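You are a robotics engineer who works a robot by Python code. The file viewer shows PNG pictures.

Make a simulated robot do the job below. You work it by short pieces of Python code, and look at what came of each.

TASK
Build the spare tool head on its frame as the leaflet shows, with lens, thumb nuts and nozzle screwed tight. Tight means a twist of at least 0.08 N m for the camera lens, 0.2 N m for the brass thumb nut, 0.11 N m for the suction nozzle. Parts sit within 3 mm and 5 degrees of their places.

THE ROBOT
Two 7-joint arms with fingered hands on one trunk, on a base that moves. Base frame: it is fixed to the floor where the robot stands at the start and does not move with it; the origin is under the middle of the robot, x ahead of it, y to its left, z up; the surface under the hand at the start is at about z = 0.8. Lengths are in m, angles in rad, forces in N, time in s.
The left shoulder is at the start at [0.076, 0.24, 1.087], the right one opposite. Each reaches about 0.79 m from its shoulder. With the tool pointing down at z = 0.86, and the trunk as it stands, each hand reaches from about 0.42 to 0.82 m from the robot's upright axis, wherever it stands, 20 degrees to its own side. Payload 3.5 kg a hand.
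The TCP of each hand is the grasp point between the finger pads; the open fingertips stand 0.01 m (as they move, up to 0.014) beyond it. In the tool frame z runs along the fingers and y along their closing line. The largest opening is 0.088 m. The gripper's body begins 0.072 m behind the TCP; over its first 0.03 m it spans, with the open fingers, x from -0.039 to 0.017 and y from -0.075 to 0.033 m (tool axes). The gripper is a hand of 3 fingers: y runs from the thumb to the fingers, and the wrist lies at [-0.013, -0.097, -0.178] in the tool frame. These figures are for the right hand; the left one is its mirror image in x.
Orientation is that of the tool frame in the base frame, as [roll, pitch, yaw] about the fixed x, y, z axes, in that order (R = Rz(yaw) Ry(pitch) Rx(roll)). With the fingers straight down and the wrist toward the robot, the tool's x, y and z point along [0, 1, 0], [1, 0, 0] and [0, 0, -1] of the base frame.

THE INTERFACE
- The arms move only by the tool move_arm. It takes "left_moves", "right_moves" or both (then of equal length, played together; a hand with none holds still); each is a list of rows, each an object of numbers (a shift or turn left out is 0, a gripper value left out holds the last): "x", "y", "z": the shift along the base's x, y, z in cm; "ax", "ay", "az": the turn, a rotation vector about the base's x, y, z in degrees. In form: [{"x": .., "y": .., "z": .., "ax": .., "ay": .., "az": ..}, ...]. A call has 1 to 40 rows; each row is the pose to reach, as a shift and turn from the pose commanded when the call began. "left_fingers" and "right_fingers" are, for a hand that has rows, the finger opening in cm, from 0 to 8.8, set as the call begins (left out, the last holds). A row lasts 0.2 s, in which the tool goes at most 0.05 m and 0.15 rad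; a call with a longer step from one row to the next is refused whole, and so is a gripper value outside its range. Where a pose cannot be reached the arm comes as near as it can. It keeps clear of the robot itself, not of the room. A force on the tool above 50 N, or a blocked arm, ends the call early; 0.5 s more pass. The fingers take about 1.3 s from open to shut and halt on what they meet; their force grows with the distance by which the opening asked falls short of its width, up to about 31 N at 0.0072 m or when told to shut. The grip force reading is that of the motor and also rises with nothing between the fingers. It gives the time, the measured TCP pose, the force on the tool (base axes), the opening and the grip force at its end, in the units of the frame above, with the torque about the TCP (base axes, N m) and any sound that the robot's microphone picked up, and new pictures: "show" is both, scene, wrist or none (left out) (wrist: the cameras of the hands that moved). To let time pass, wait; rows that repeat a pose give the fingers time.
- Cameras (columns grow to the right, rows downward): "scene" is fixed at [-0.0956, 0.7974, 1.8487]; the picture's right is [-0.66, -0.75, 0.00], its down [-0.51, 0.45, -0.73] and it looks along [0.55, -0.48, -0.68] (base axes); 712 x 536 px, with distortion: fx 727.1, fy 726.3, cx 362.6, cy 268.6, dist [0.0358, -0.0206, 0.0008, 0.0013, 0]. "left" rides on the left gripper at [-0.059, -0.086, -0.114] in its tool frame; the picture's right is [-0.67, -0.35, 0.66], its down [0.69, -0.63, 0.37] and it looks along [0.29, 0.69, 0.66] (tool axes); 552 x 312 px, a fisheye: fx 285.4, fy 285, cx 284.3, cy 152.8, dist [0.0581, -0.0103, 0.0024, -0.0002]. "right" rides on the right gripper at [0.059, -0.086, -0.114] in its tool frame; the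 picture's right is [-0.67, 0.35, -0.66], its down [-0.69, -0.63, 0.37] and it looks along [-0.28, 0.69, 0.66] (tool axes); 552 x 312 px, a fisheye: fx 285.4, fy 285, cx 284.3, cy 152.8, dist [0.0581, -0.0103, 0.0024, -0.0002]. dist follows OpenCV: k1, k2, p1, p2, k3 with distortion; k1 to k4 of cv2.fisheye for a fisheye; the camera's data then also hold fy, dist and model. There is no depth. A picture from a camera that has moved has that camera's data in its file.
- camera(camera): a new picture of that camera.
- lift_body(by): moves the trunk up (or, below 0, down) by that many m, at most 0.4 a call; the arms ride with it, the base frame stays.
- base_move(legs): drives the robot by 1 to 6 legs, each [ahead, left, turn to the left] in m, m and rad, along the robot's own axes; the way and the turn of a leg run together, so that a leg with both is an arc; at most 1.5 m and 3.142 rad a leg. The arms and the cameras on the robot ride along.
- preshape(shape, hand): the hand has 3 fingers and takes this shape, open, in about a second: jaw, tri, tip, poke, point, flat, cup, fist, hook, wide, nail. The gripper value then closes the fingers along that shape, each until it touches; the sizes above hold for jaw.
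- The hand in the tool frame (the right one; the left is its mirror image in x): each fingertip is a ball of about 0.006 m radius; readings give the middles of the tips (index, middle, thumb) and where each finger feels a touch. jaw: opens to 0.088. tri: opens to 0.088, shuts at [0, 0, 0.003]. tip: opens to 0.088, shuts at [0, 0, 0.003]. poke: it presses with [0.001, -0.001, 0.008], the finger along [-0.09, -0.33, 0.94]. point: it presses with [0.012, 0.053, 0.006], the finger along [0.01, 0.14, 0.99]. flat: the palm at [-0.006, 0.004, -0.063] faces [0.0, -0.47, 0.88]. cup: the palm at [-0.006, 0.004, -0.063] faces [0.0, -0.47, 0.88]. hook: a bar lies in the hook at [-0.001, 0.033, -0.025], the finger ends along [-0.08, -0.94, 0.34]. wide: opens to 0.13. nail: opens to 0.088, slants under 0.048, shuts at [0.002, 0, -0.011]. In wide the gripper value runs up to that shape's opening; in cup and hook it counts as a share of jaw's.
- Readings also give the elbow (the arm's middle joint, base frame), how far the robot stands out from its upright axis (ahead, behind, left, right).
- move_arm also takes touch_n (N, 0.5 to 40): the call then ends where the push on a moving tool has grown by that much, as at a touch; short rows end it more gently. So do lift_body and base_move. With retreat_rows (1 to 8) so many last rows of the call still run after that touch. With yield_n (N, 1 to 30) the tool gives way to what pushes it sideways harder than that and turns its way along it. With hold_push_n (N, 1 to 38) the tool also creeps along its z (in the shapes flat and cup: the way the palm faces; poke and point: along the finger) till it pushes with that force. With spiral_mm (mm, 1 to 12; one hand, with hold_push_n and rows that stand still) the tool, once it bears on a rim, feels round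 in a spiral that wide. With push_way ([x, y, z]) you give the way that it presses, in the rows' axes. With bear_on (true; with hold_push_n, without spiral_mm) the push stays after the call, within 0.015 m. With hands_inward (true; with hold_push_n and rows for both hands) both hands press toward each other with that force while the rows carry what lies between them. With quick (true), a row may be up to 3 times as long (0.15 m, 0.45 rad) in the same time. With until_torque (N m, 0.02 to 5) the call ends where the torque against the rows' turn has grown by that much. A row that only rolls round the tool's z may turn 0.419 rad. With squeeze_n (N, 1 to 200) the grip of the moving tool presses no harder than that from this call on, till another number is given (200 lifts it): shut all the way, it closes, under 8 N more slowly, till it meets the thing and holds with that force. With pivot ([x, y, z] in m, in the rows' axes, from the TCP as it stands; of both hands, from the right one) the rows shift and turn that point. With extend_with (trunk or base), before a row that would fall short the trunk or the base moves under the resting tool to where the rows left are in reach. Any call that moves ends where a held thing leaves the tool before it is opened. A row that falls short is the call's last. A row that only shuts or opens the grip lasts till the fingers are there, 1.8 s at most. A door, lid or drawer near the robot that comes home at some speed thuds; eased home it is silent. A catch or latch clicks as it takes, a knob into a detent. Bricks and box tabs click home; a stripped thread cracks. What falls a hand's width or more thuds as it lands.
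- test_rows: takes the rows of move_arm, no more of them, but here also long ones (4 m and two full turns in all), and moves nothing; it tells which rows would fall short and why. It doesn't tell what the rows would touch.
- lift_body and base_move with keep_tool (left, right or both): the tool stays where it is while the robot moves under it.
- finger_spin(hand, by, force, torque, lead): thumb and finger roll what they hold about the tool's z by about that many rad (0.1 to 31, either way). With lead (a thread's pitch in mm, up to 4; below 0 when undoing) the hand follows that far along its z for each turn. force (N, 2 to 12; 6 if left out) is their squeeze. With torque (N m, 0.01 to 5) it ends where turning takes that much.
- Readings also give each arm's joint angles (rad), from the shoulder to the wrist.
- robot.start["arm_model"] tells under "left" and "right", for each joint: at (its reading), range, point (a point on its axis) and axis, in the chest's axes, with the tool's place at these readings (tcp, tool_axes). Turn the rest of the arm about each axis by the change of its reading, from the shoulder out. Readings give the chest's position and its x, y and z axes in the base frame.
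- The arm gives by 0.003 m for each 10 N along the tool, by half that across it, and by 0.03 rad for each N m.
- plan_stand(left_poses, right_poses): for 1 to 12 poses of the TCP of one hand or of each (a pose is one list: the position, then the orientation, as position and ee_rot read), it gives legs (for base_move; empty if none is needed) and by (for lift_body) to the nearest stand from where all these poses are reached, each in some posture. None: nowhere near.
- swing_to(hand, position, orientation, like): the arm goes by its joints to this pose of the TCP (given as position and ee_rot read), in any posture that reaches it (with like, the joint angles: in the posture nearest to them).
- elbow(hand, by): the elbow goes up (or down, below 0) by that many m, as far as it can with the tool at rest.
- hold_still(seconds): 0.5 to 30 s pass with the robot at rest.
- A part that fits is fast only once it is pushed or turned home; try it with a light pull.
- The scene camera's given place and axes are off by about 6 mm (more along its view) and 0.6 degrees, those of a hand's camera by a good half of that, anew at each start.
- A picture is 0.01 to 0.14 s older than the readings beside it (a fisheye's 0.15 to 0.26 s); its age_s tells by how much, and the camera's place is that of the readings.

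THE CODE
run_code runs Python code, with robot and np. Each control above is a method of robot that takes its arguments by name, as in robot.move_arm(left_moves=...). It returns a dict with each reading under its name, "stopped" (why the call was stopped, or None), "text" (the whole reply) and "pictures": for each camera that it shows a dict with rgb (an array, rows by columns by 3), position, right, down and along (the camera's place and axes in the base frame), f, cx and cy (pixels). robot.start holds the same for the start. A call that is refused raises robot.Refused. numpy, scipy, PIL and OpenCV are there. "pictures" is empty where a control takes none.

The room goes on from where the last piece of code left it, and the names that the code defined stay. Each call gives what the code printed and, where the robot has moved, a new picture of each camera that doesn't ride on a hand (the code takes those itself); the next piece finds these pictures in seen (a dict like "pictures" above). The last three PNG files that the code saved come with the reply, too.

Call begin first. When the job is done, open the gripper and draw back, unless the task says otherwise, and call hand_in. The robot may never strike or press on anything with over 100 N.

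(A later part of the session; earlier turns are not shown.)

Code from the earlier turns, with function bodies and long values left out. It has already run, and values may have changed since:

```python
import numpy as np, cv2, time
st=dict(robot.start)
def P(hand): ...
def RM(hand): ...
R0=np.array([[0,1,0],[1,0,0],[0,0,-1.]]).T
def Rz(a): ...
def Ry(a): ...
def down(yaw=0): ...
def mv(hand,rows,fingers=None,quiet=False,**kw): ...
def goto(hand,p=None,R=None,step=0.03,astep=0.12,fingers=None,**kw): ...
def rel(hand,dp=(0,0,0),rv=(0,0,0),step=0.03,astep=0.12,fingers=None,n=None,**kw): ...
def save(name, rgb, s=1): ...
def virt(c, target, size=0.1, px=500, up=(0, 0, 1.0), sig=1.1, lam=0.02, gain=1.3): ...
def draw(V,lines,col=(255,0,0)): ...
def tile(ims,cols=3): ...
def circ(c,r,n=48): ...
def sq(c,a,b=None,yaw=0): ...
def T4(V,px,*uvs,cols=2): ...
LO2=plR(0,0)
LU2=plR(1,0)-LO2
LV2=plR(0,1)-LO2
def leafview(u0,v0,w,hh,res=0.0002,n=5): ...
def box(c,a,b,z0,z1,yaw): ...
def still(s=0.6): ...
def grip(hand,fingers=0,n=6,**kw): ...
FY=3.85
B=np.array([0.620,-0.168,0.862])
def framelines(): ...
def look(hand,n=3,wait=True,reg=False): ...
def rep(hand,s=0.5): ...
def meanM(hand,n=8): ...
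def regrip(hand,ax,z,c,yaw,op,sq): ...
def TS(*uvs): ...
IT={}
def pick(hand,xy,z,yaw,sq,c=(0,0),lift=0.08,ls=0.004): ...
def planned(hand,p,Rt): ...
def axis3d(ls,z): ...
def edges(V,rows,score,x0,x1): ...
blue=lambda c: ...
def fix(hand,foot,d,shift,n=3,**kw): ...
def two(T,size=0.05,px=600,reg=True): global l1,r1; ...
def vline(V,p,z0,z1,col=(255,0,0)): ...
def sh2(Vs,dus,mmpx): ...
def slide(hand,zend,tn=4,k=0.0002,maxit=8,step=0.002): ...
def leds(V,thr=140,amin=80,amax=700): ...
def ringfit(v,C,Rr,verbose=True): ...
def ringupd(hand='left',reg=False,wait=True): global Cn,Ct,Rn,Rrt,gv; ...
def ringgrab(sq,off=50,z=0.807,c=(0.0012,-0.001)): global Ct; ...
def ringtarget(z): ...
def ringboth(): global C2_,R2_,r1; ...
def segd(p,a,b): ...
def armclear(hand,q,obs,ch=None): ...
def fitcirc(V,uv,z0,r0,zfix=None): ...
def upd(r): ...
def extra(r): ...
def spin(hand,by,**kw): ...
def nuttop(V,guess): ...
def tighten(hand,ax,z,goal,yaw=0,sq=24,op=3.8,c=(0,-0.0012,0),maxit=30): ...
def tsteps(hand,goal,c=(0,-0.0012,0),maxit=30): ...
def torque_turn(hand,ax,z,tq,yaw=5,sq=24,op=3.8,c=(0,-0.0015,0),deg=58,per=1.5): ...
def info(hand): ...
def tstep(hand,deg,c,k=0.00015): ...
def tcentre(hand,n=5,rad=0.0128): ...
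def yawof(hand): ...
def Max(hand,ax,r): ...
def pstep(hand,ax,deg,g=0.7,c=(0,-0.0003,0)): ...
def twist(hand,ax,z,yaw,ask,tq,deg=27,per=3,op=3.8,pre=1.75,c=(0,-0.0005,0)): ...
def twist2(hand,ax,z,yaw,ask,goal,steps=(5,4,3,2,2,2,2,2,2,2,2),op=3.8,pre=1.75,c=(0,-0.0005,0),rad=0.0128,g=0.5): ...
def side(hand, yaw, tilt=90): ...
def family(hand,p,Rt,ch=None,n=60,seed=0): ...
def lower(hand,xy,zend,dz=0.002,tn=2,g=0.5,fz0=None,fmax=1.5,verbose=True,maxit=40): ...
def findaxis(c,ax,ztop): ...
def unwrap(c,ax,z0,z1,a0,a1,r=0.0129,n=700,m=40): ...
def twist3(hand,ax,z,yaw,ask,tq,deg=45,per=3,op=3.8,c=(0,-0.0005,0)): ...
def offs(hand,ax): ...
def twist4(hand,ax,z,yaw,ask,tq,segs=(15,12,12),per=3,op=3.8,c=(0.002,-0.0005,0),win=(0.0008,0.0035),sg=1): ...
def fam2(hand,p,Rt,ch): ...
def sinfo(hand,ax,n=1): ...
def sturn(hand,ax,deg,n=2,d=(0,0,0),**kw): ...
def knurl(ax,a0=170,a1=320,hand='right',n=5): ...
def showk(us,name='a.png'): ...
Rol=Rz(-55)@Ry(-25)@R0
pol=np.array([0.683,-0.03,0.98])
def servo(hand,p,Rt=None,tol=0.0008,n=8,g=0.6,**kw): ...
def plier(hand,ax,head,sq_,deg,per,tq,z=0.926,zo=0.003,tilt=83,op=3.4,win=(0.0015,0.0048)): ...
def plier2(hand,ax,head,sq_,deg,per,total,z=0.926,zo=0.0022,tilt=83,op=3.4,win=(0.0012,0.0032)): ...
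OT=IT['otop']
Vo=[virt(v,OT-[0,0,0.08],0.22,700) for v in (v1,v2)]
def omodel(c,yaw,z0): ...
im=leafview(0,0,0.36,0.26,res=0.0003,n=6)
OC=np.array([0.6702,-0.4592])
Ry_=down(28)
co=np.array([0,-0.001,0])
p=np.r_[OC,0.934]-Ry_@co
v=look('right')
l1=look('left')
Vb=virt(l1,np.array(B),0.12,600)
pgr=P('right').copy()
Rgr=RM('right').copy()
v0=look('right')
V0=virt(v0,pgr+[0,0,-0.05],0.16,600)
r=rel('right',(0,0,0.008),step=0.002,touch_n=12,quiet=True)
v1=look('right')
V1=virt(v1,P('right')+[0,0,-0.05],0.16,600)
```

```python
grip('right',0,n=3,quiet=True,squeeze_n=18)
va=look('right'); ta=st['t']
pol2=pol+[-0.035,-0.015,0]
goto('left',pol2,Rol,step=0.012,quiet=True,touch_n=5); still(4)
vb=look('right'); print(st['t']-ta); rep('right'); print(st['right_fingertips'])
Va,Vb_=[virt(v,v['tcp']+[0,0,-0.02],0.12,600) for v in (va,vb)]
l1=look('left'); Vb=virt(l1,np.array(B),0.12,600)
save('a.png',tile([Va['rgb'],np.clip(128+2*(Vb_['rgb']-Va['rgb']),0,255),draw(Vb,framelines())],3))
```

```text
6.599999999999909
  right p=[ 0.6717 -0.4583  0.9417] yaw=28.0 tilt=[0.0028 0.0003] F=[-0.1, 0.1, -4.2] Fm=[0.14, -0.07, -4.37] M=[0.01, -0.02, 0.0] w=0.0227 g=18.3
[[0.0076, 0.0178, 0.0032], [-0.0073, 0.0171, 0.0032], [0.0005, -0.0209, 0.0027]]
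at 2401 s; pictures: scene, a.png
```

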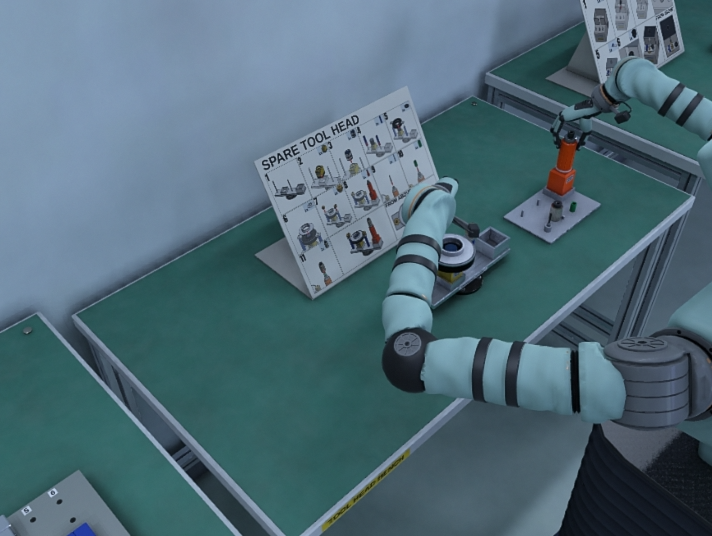

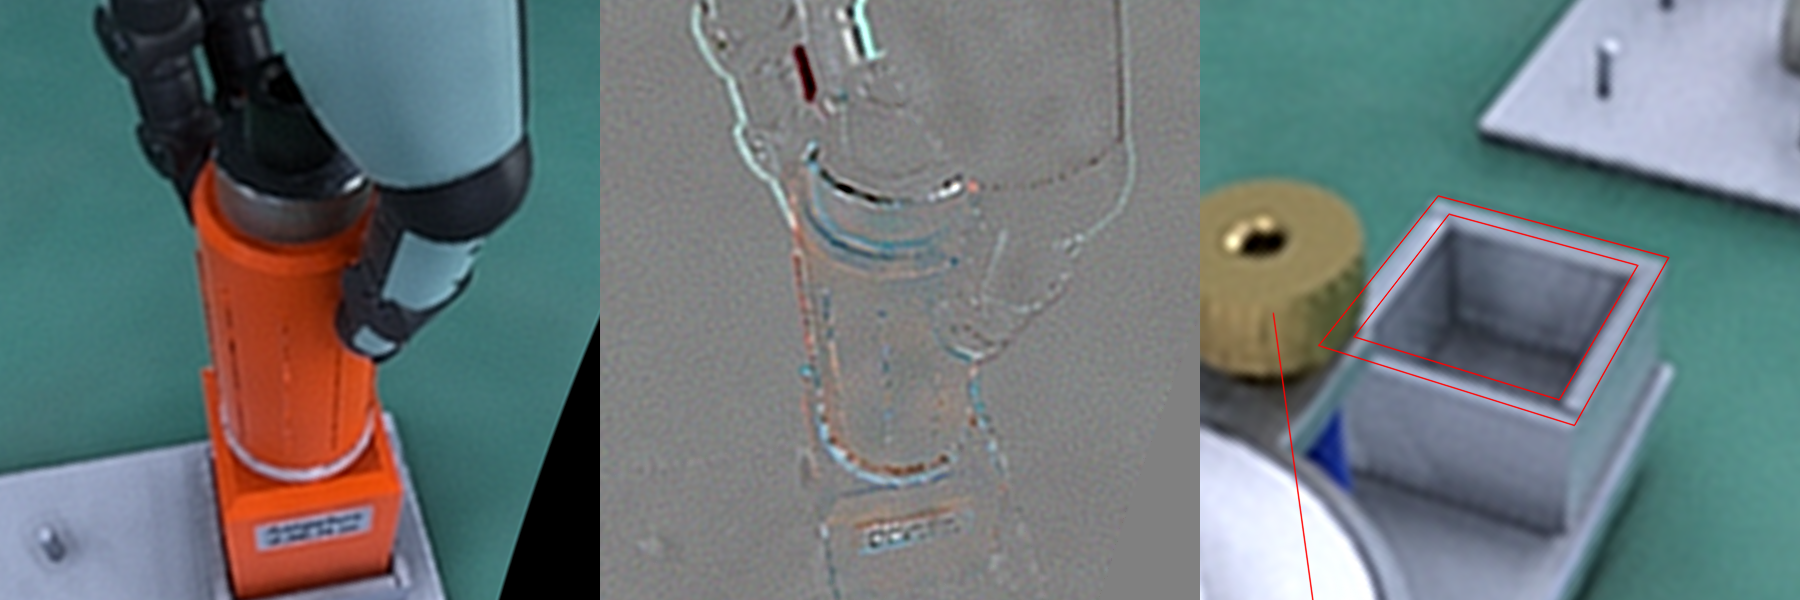

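```python
r=goto('right',(P('right')[0],P('right')[1],1.015),None,step=0.006,quiet=True); print(r['stopped'],r['right_ft_force'])
offO=pgr[:2]-OC
pB=np.r_[np.array(B[:2])+offO,1.015]
r=goto('right',pB,Rz(0.25)@Rgr,step=0.015,quiet=True); print(r['stopped'],r['right_ft_force'])
servo('right',np.r_[pB[:2],1.000],None,tol=0.001,n=2,step=0.004,touch_n=3); rep('right')
Tb=np.array(B)+[0,0,0.02]
Vs=two(Tb,0.11,700,reg=False)
zf=P('right')[2]-(pgr[2]-0.806)-0.001
save('a.png',tile([draw(draw(V,[sq(B,0.053,0.053,FY),sq(B,0.043,0.043,FY)]),box(B,0.042,0.042,zf,zf+0.061,FY),(0,0,255)) for V in Vs],2)); print(zf)
```

```text
None [-0.3, -0.1, -4.7]
None [0.4, 0.5, -4.0]
  right p=[ 0.6199 -0.1678  1.0021] yaw=28.4 tilt=[-0.0018 -0.0021] F=[-0.2, 0.2, -3.7] Fm=[0.03, 0.07, -4.17] M=[0.01, -0.01, -0.04] w=0.0237 g=18.1
0.8724000000000001
at 2415 s; pictures: scene, a.png
```

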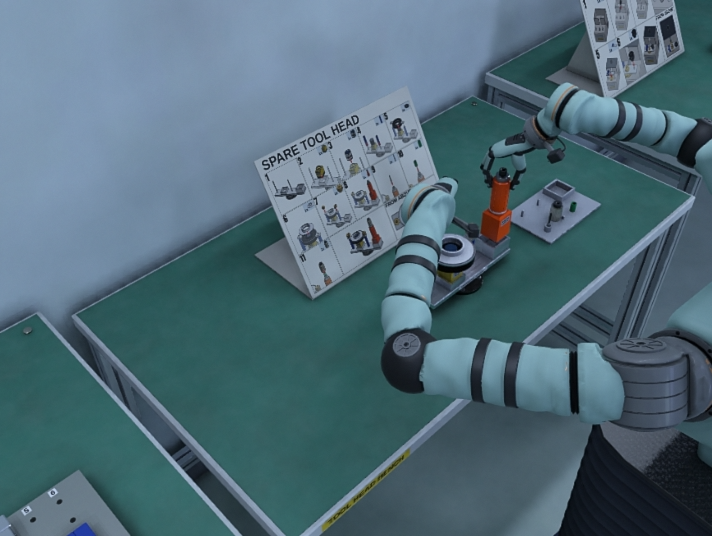

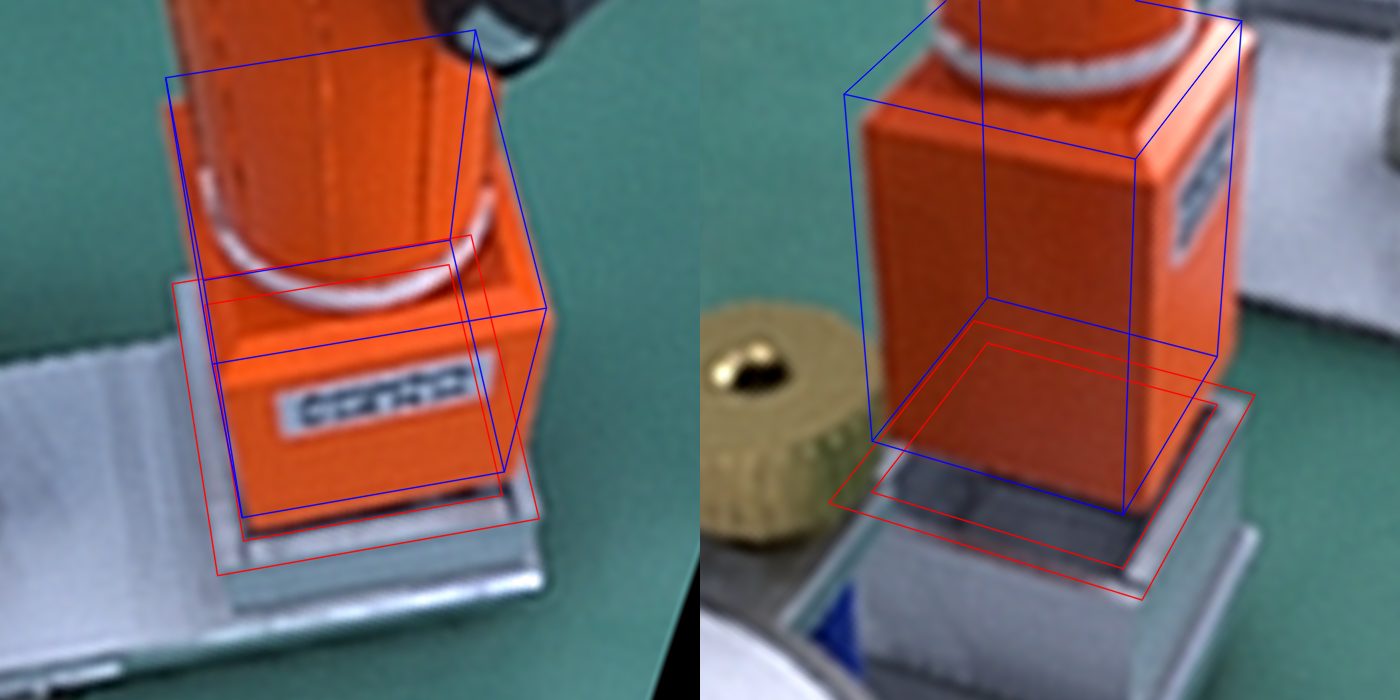

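```python
d=sh2(Vs,[-4,-22],0.157); print(d)
tgt=P('right')+d; tgt[2]=0.9955
servo('right',tgt,None,tol=0.0007,n=4,step=0.002,touch_n=3); rep('right')
def showB():
    global Vs
    Vs=two(Tb,0.11,700,reg=False); zf=P('right')[2]-(pgr[2]-0.806)-0.002
    save('a.png',tile([draw(draw(V,[sq(B,0.053,0.053,FY),sq(B,0.043,0.043,FY)]),box(B,0.042,0.042,zf,zf+0.059,FY),(0,0,255)) for V in Vs],2)); print(zf)
showB(); print(tgt)
```

```text
[0.0038 0.0002 0.    ]
  right p=[ 0.6237 -0.1685  0.9953] yaw=28.3 tilt=[-0.0018 -0.0021] F=[-0.1, 0.0, -3.9] Fm=[0.08, -0.26, -4.09] M=[-0.04, -0.02, -0.01] w=0.0235 g=18.6
0.8646
[ 0.6237 -0.1676  0.9955]
at 2422 s; pictures: scene, a.png
```

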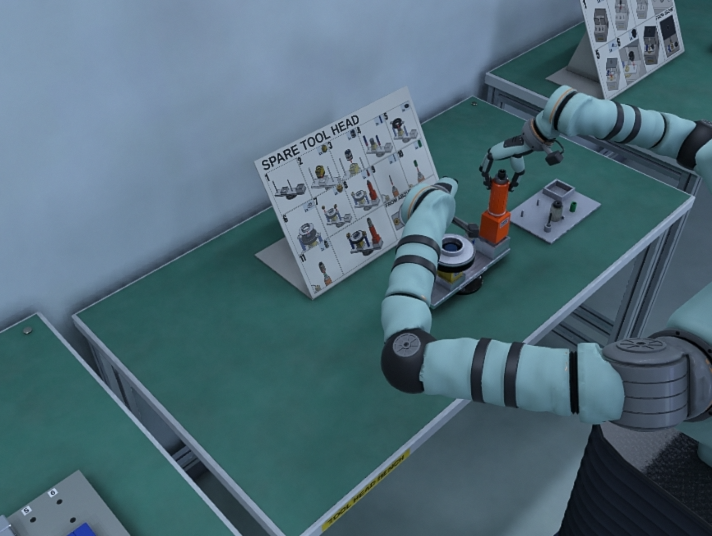

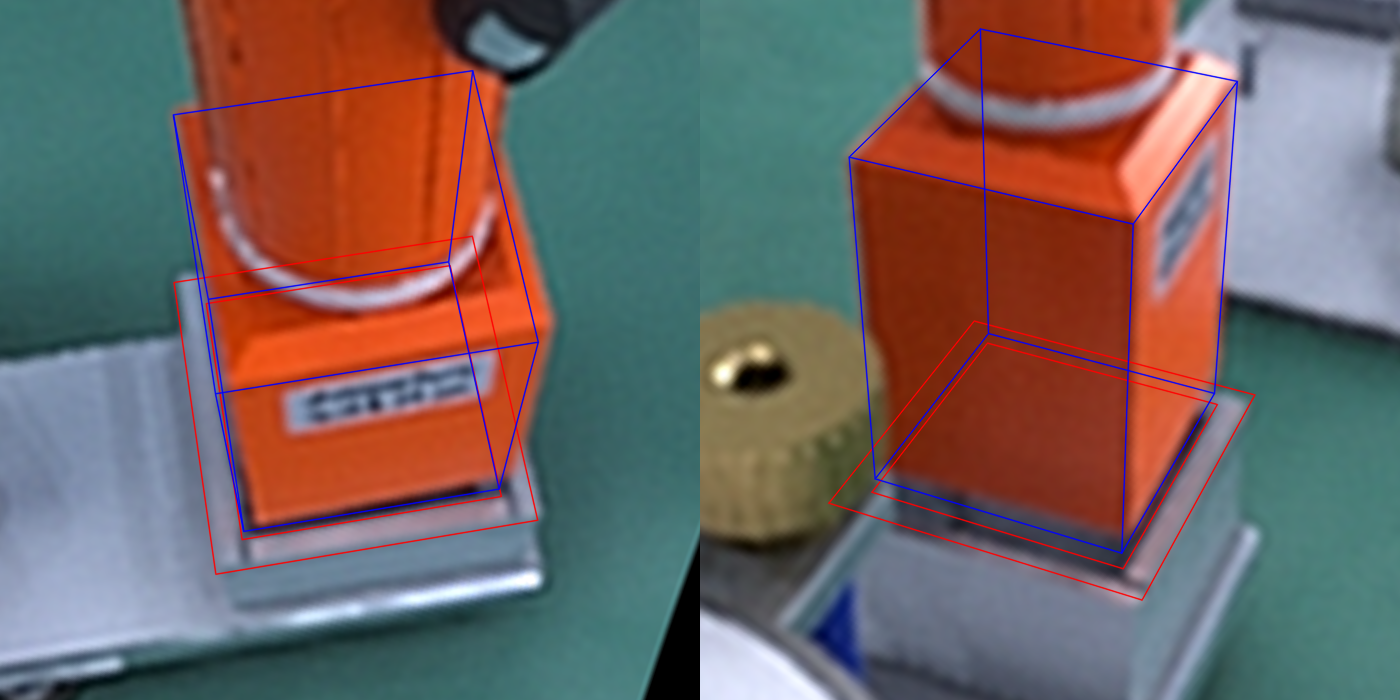

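```python
xyB=np.array([0.6238,-0.1677])
print(lower('right',xyB,0.983,dz=0.002,tn=2.5,fz0=-4.15,fmax=2.0))
showB()
```

```text
[ 0.623  -0.1668  0.9936] [ 0.08  0.03 -3.84] None
    [ 0.6236 -0.1675  0.9911] [ 0.24 -0.09 -4.05] None
    [ 0.6235 -0.1678  0.9903] [-0.21 -0.29 -4.19] None
    [ 0.6237 -0.1678  0.9869] [ 0.26  0.15 -3.97] None
    [ 0.6234 -0.167   0.9875] [ 0.09 -0.18 -3.35] None
    [ 0.6242 -0.1669  0.9851] [ 0.19  0.07 -3.97] None
    [ 0.6239 -0.1694  0.981 ] [ 0.18  0.07 -3.85] None
end
0.8503000000000001
at 2432 s; pictures: scene, a.png
```

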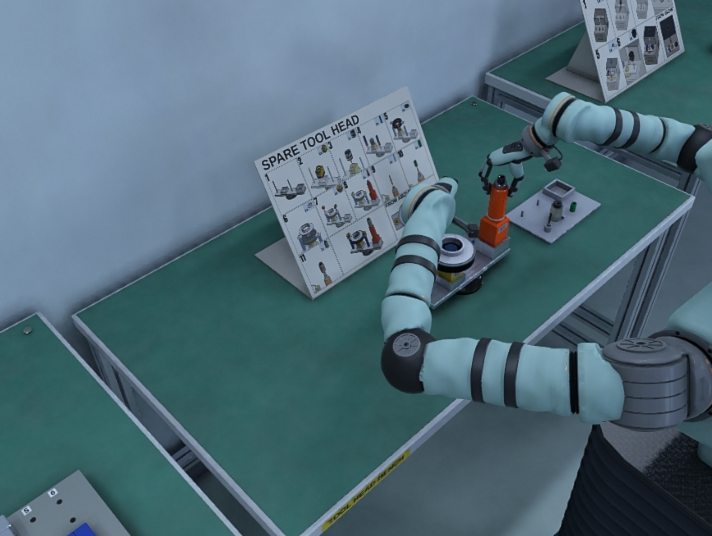

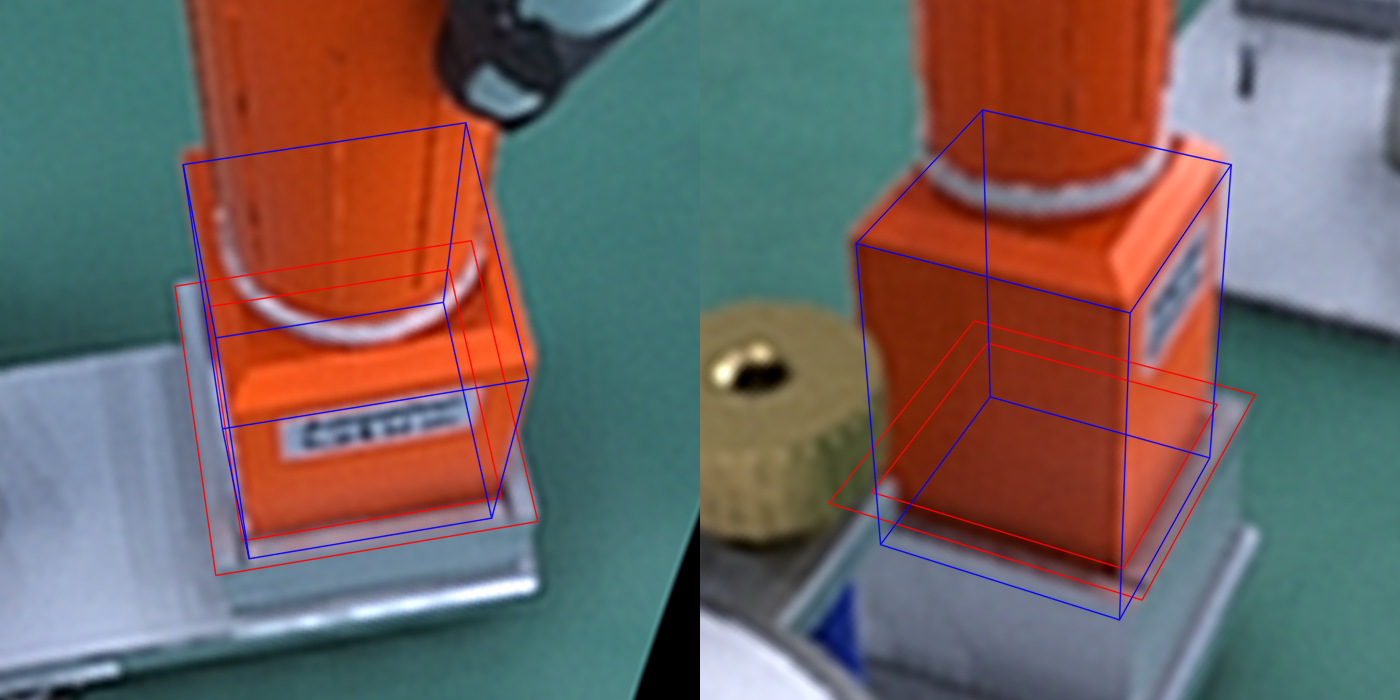

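```python
print(lower('right',(0.6218,-0.1675),0.952,dz=0.003,tn=3.5,fz0=-4.15,fmax=3.0))
showB()
```

```text
[ 0.6239 -0.1672  0.9784] [ 0.16 -0.35 -3.69] None
    [ 0.6219 -0.168   0.9749] [ 0.58 -0.11 -3.87] None
    [ 0.6219 -0.1663  0.9732] [ 0.36  0.3  -3.97] None
    [ 0.6234 -0.1664  0.9694] [ 0.41  0.13 -4.02] None
    [ 0.621  -0.1687  0.966 ] [ 0.73  0.27 -4.06] None
    [ 0.6222 -0.1678  0.9637] [ 0.41  0.13 -4.28] None
    [ 0.6214 -0.1701  0.9626] [ 0.75  0.05 -4.05] None
    [ 0.6231 -0.1684  0.9598] [ 0.85  0.18 -2.66] stopped in row 2 (right hand): the force on the tool changed by as much as was asked; the commanded pose now lies on the row's line, as far along as the tool got
    [ 0.6216 -0.1679  0.9596] [ 1.04  0.04 -2.69] stopped in row 2 (right hand): the force on the tool changed by as much as was asked; the commanded pose now lies on the row's line, as far along as the tool got
    [ 0.6215 -0.1682  0.9595] [ 1.41 -0.02 -2.32] stopped in row 2 (right hand): the force on the tool changed by as much as was asked; the commanded pose now lies on the row's line, as far along as the tool got
    [ 0.6213 -0.1676  0.9596] [ 1.27 -0.26 -3.14] stopped in row 2 (right hand): the force on the tool changed by as much as was asked; the commanded pose now lies on the row's line, as far along as the tool got
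    [ 0.6215 -0.1676  0.9596] [ 1.15 -0.01 -2.27] stopped in row 2 (right hand): the force on the tool changed by as much as was asked; the commanded pose now lies on the row's line, as far along as the tool got
    [ 0.6213 -0.1687  0.9603] [ 0.66 -0.31 -2.34] stopped in row 2 (right hand): the force on the tool changed by as much as was asked; the commanded pose now lies on the row's line, as far along as the tool got
    [ 0.6213 -0.1686  0.9604] [ 1.12 -0.53 -2.29] stopped in row 2 (right hand): the force on the tool changed by as much as was asked; the commanded pose now lies on the row's line, as far along as the tool got
    [ 0.6237 -0.1673  0.9591] [ 0.09 -0.61 -2.36] stopped in row 2 (right hand): the force on the tool changed by as much as was asked; the commanded pose now lies on the row's line, as far along as the tool got
    [ 0.6221 -0.1672  0.9596] [ 0.99  0.15 -3.01] stopped in row 2 (right hand): the force on the tool changed by as much as was asked; the commanded pose now lies on the row's line, as far along as the tool got
    [ 0.6221 -0.167   0.9597] [ 0.87 -0.31 -2.48] stopped in row 2 (right hand): the force on the tool changed by as much as was asked; the commanded pose now lies on the row's line, as far along as the tool got
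    [ 0.6222 -0.1671  0.9595] [ 0.69 -0.09 -3.19] stopped in row 2 (right hand): the force on the tool changed by as much as was asked; the commanded pose now lies on the row's line, as far along as the tool got
    [ 0.6215 -0.1672  0.9594] [ 0.33 -0.37 -3.02] stopped in row 2 (right hand): the force on the tool changed by as much as was asked; the commanded pose now lies on the row's line, as far along as the tool got
    [ 0.6213 -0.1672  0.9597] [ 0.75 -0.79 -2.79] stopped in row 2 (right hand): the force on the tool changed by as much as was asked; the commanded pose now lies on the row's line, as far along as the tool got
    [ 0.6216 -0.1676  0.9596] [ 0.98 -0.62 -3.33] stopped in row 2 (right hand): the force on the tool changed by as much as was asked; the commanded pose now lies on the row's line, as far along as the tool got
    [ 0.6215 -0.1676  0.9598] [ 0.18 -0.6  -2.21] stopped in row 2 (right hand): the force on the tool changed by as much as was asked; the commanded pose now lies on the row's line, as far along as the tool got
    [ 0.6223 -0.1676  0.9609] [ 0.42 -0.35 -2.41] stopped in row 2 (right hand): the force on the tool changed by as much as was asked; the commanded pose now lies on the row's line, as far along as the tool got
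    [ 0.6229 -0.1667  0.9603] [ 0.6  -0.02 -2.2 ] stopped in row 2 (right hand): the force on the tool changed by as much as was asked; the commanded pose now lies on the row's line, as far along as the tool got
    [ 0.6217 -0.1675  0.9602] [ 0.8  -0.31 -2.51] stopped in row 2 (right hand): the force on the tool changed by as much as was asked; the commanded pose now lies on the row's line, as far along as the tool got
    [ 0.6233 -0.1673  0.9606] [-0.19 -0.58 -2.63] stopped in row 2 (right hand): the force on the tool changed by as much as was asked; the commanded pose now lies on the row's line, as far along as the tool got
    [ 0.6222 -0.1689  0.9598] [ 0.6  -0.13 -2.31] stopped in row 2 (right hand): the force on the tool changed by as much as was asked; the commanded pose now lies on the row's line, as far along as the tool got
    [ 0.6214 -0.1688  0.9601] [ 0.66 -0.57 -2.42] stopped in row 2 (right hand): the force on the tool changed by as much as was asked; the commanded pose now lies on the row's line, as far along as the tool got
    [ 0.6216 -0.1691  0.9601] [ 0.34  0.14 -2.23] stopped in row 2 (right hand): the force on the tool changed by as much as was asked; the commanded pose now lies on the row's line, as far along as the tool got
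    [ 0.6219 -0.1694  0.96  ] [ 0.5   0.04 -2.17] stopped in row 2 (right hand): the force on the tool changed by as much as was asked; the commanded pose now lies on the row's line, as far along as the tool got
    [ 0.6216 -0.1688  0.9601] [ 1.07 -0.23 -2.04] stopped in row 2 (right hand): the force on the tool changed by as much as was asked; the commanded pose now lies on the row's line, as far along as the tool got
    [ 0.6218 -0.1666  0.9611] [ 1.22 -0.25 -2.41] stopped in row 2 (right hand): the force on the tool changed by as much as was asked; the commanded pose now lies on the row's line, as far along as the tool got
    [ 0.6215 -0.1679  0.9599] [ 1.47  0.08 -2.03] stopped in row 2 (right hand): the force on the tool changed by as much as was asked; the commanded pose now lies on the row's line, as far along as the tool got
    [ 0.62   -0.1683  0.9607] [ 1.08 -0.04 -2.57] stopped in row 2 (right hand): the force on the tool changed by as much as was asked; the commanded pose now lies on the row's line, as far along as the tool got
    [ 0.6205 -0.1678  0.9598] [ 1.23 -0.06 -1.53] stopped in row 2 (right hand): the force on the tool changed by as much as was asked; the commanded pose now lies on the row's line, as far along as the tool got
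    [ 0.621  -0.169   0.9598] [ 2.14 -0.16 -1.09] stopped in row 2 (right hand): the force on the tool changed by as much as was asked; the commanded pose now lies on the row's line, as far along as the tool got
touch
0.8291000000000001
at 2491 s; pictures: scene, a.png
```

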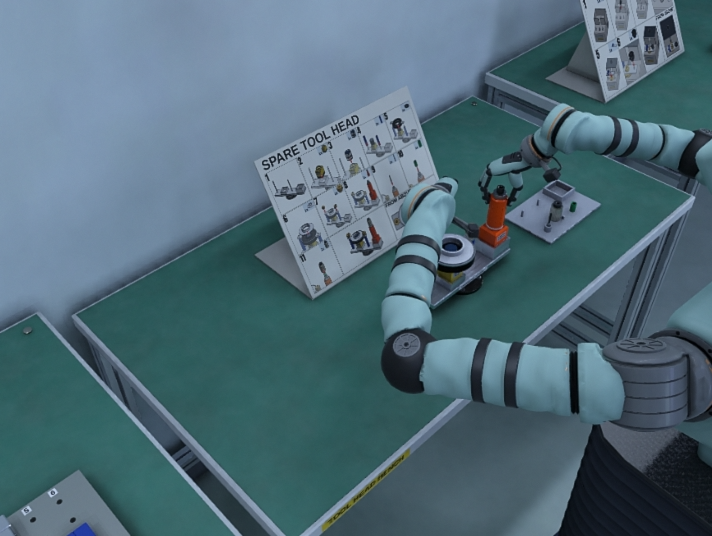

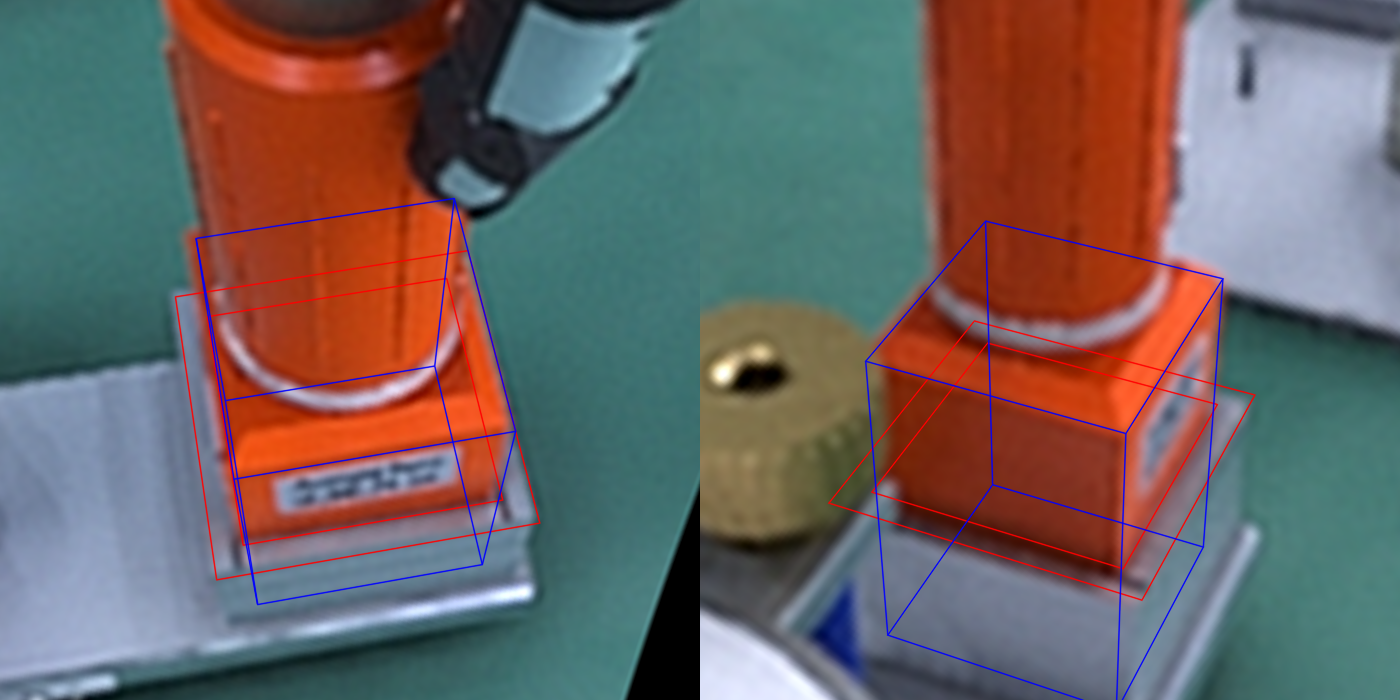

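```python
def lower(hand,xy,zend,dz=0.002,tn=2,g=0.5,fz0=None,fmax=1.5,verbose=True,maxit=25,fl=3.5):
    if fz0 is None: fz0=still(0.8)[hand+'_mean force'][2]
    ns=0
    for i in range(maxit):
        p=P(hand).copy()
        if p[2]<zend+0.0005: return 'end'
        e=(np.array(xy[:2])-p[:2])*g
        r=rel(hand,(e[0],e[1],-min(dz,p[2]-zend)),n=2,touch_n=tn,quiet=True); s=bool(r['stopped'])
        r=still(0.6); F=np.array(r[hand+'_mean force'])
        if verbose: print('   ',P(hand),F,'STOP' if s else '')
        ns=ns+1 if s else 0
        if F[2]-fz0>fmax or np.hypot(*F[:2])>fl or ns>=2: return 'touch'
    return 'maxit'
r=mv('right',[dict(x=0)]*10,hold_push_n=10,quiet=True); print(extra(r)); rep('right')
z1=P('right')[2]
r=rel('right',(0,0,0.006),step=0.001,quiet=True,touch_n=19); print(r['stopped']); rep('right')
showB()
```

```text
[]
  right p=[ 0.6219 -0.1667  0.9588] yaw=28.2 tilt=[0.0045 0.0013] F=[2.3, -1.9, 5.7] Fm=[3.35, -1.21, 5.58] M=[0.01, -0.12, -0.01] w=0.024 g=18.2
None
  right p=[ 0.6208 -0.1671  0.9604] yaw=28.4 tilt=[ 0.0015 -0.0015] F=[0.7, -0.2, -4.9] Fm=[0.8, 0.08, -4.64] M=[0.04, -0.09, -0.01] w=0.024 g=17.8
0.8304
at 2496 s; pictures: scene, a.png
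```

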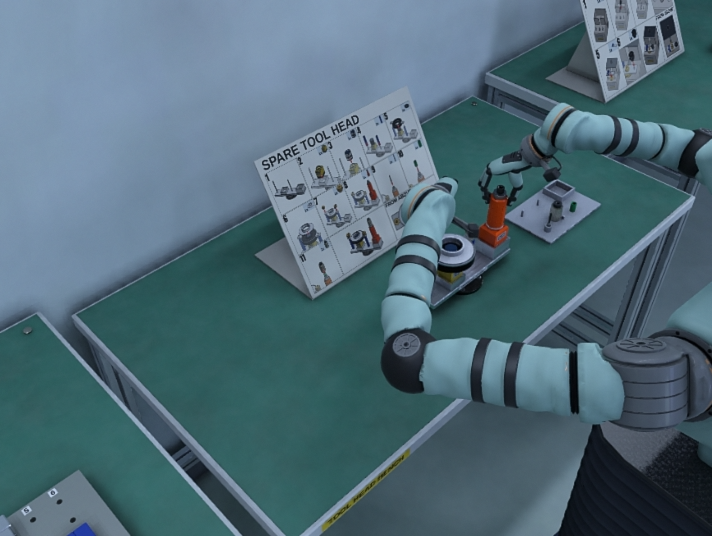

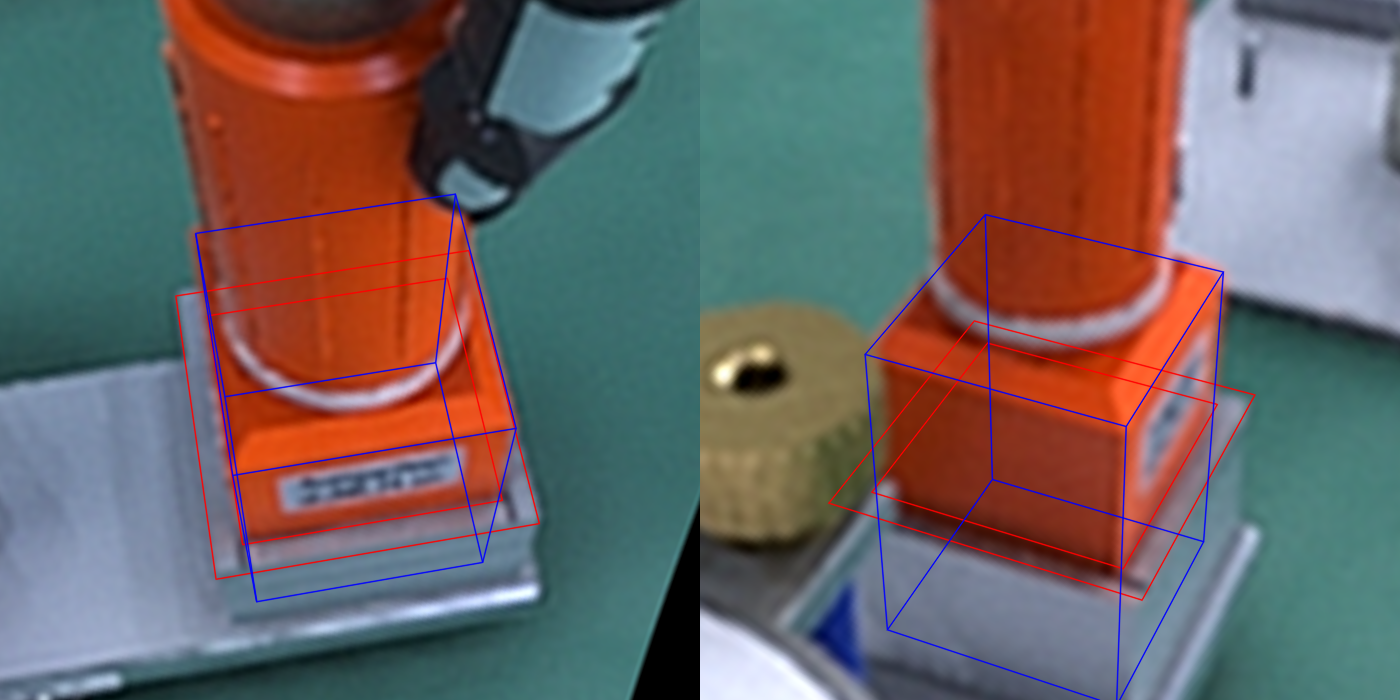

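```python
r=rel('right',(0,0,-0.004),step=0.001,quiet=True,touch_n=6); rep('right')
grip('right',5.0,n=6,quiet=True); rep('right')
rel('right',(0,0,0.065),step=0.008,quiet=True,touch_n=5)
Tt=np.array([B[0],B[1],0.97])
Vs=two(Tt,0.09,700,reg=False)
save('a.png',tile([vline(V,B,0.9,1.01) for V in Vs],2)); save('b.png',l1['rgb'],2)
```

```text
right p=[ 0.6215 -0.1666  0.9612] yaw=28.3 tilt=[ 0.0015 -0.0015] F=[2.1, -0.5, -2.2] Fm=[2.21, -0.04, -2.52] M=[0.05, -0.09, 0.0] w=0.0224 g=18.2
  right p=[ 0.6189 -0.1656  0.96  ] yaw=28.3 tilt=[ 0.0004 -0.002 ] F=[0.1, -0.9, -0.4] Fm=[-0.07, -0.27, 0.22] M=[-0.01, -0.03, 0.0] w=0.0502 g=0.1
at 2504 s; pictures: scene, a.png, b.png
```

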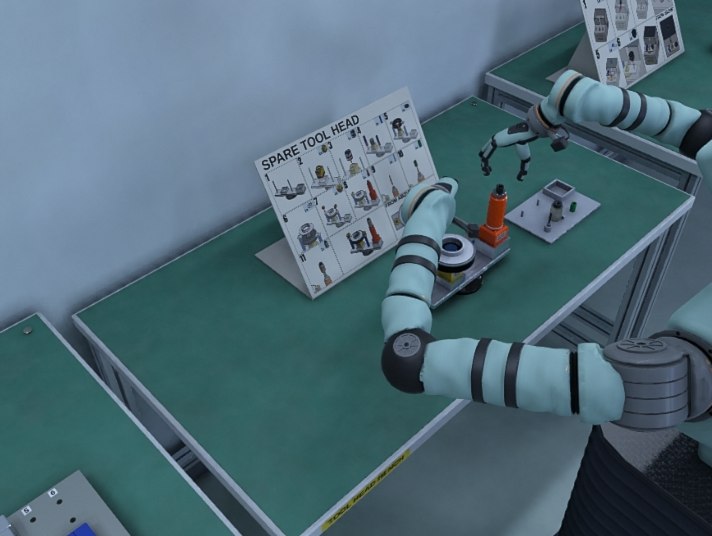

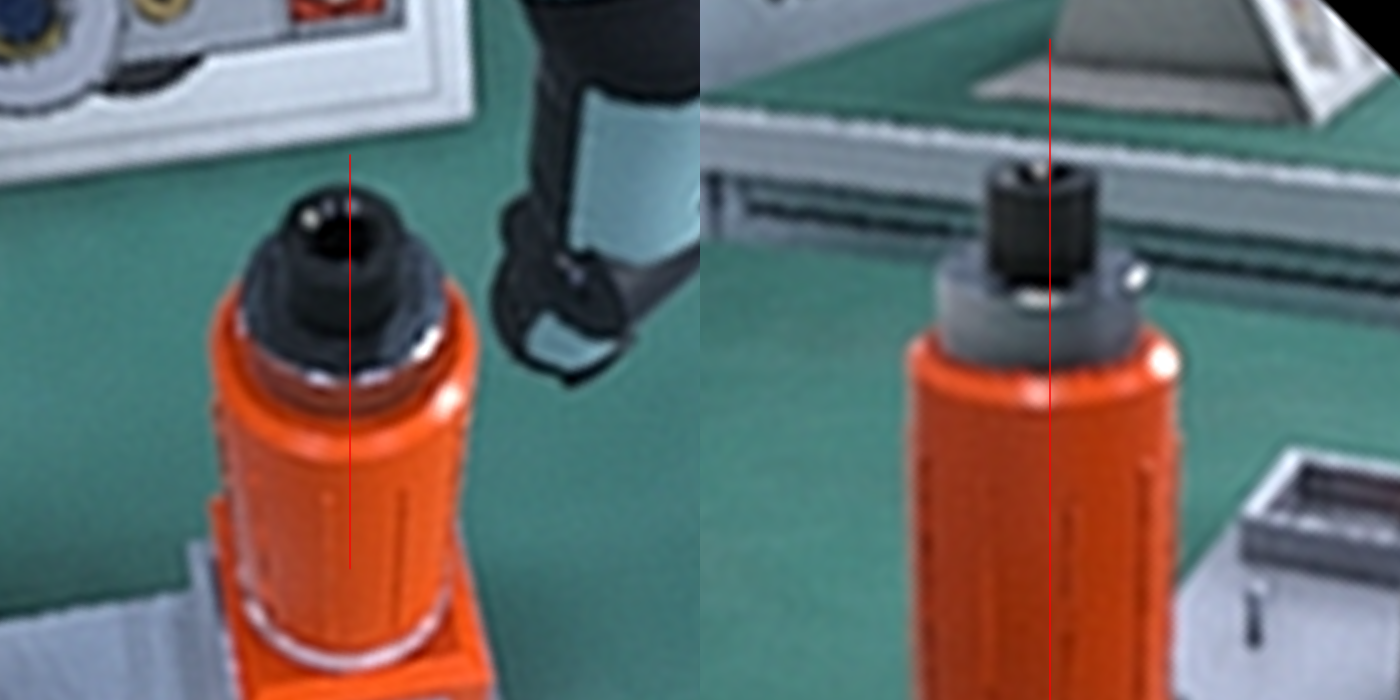

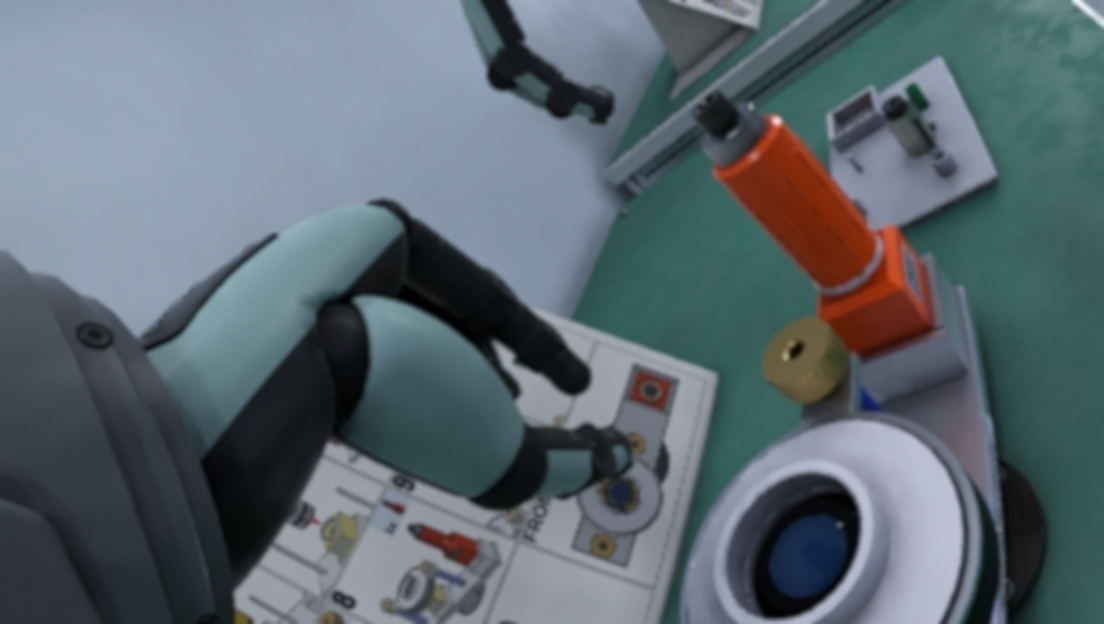

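```python
OTp,e=T4(Vs,700,(345,232),(1042,172)); print(OTp,e)
lA=l1
grip('right',0,n=6,quiet=True,squeeze_n=6); print(st['right_fingertips'])
servo('right',np.r_[OTp[:2],1.012],down(28),step=0.005)
r=rel('right',(0,0,-0.015),step=0.002,touch_n=3,quiet=True); print(r['stopped']); rep('right')
r=mv('right',[dict(x=0)]*10,hold_push_n=20,quiet=True); print(extra(r)); rep('right')
rel('right',(0,0,0.035),step=0.006,quiet=True); rep('right')
grip('right',3.0,n=4,quiet=True)
l1=look('left'); Va,Vb_=[virt(v,Tt,0.09,600) for v in (lA,l1)]
save('a.png',tile([Va['rgb'],Vb_['rgb']],2))
```

```text
[ 0.6212 -0.1677  0.9935] [0.4 0.4]
[[0.0085, 0.0012, 0.003], [-0.0081, 0.0008, 0.0019], [0.0, -0.0044, 0.0023]]
stopped in row 7 (right hand): the force on the tool changed by as much as was asked; the commanded pose now lies on the row's line, as far along as the tool got
  right p=[ 0.6226 -0.167   1.0038] yaw=27.8 tilt=[-0.0014 -0.0007] F=[-0.6, -0.2, 1.9] Fm=[0.46, -0.39, 2.57] M=[0.02, 0.01, -0.02] w=0.0 g=5.8
[]
  right p=[ 0.6222 -0.167   1.0035] yaw=27.7 tilt=[0.0054 0.0017] F=[0.9, -0.5, 18.6] Fm=[0.72, -0.46, 18.03] M=[-0.01, 0.07, -0.03] w=0.0 g=6.1
  right p=[ 0.6217 -0.1676  1.0289] yaw=27.9 tilt=[-0.0008  0.0007] F=[0.1, -0.1, 0.5] Fm=[0.03, 0.0, -0.13] M=[0.0, -0.02, 0.01] w=0.0 g=6.2
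at 2521 s; pictures: scene, a.png
```

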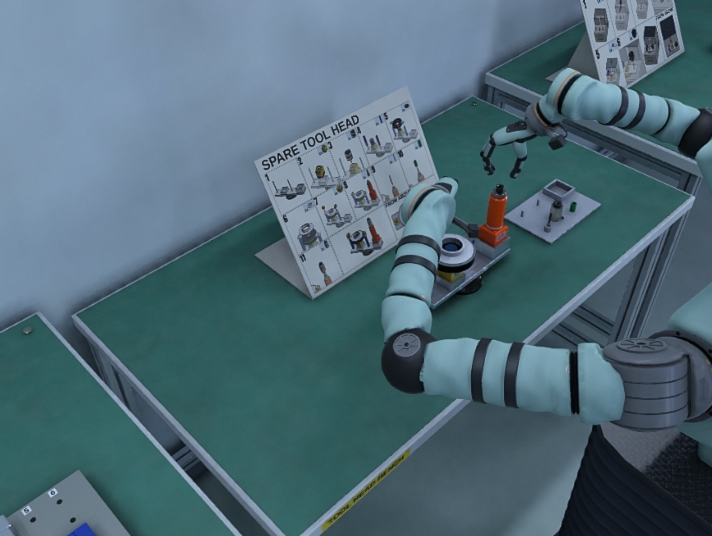

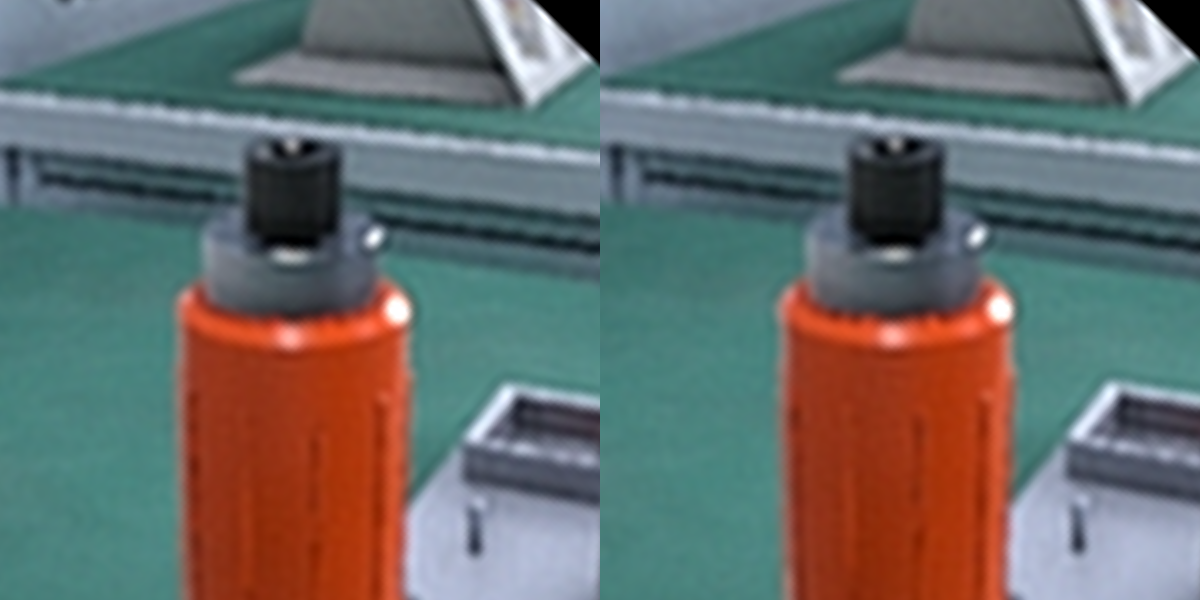

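```python
PN=IT['pin']
goto('right',(0.60,-0.26,1.04),down(10),quiet=True)
upd(robot.preshape(shape='tip',hand='right')); grip('right',2.5,n=4,quiet=True)
goto('right',(0.615,-0.35,0.95),down(0),step=0.02,quiet=True)
goto('right',(0.625,-0.335,0.895),Rz(-10)@Ry(-20)@R0,step=0.01,quiet=True,touch_n=5); w1=look('right',n=5)
goto('right',(0.625,-0.31,0.895),Rz(45)@Ry(-20)@R0,step=0.01,quiet=True,touch_n=5); w2=look('right',n=5)
Vp=[virt(v,PN-[0,0,0.025],0.08,600) for v in (w1,w2)]
Vq=[virt(v,np.array([0.611,-0.40,0.83]),0.11,600) for v in (w1,w2)]
save('a.png',tile(Vp+Vq,2)); print(w1['position'],w2['position'],st['right_joint angles'])
a=leafview(0.25,0.11,0.17,0.095,res=0.0002,n=6); b=leafview(0.01,0.205,0.085,0.095,res=0.0002,n=6)
save('b.png',np.hstack([a,b]))
```

```text
[ 0.5178 -0.2555  0.9773] [ 0.497  -0.3518  0.9735] [1.222, 1.328, -1.196, 1.73, 1.892, -0.405, -0.215]
at 2534 s; pictures: scene, a.png, b.png
```

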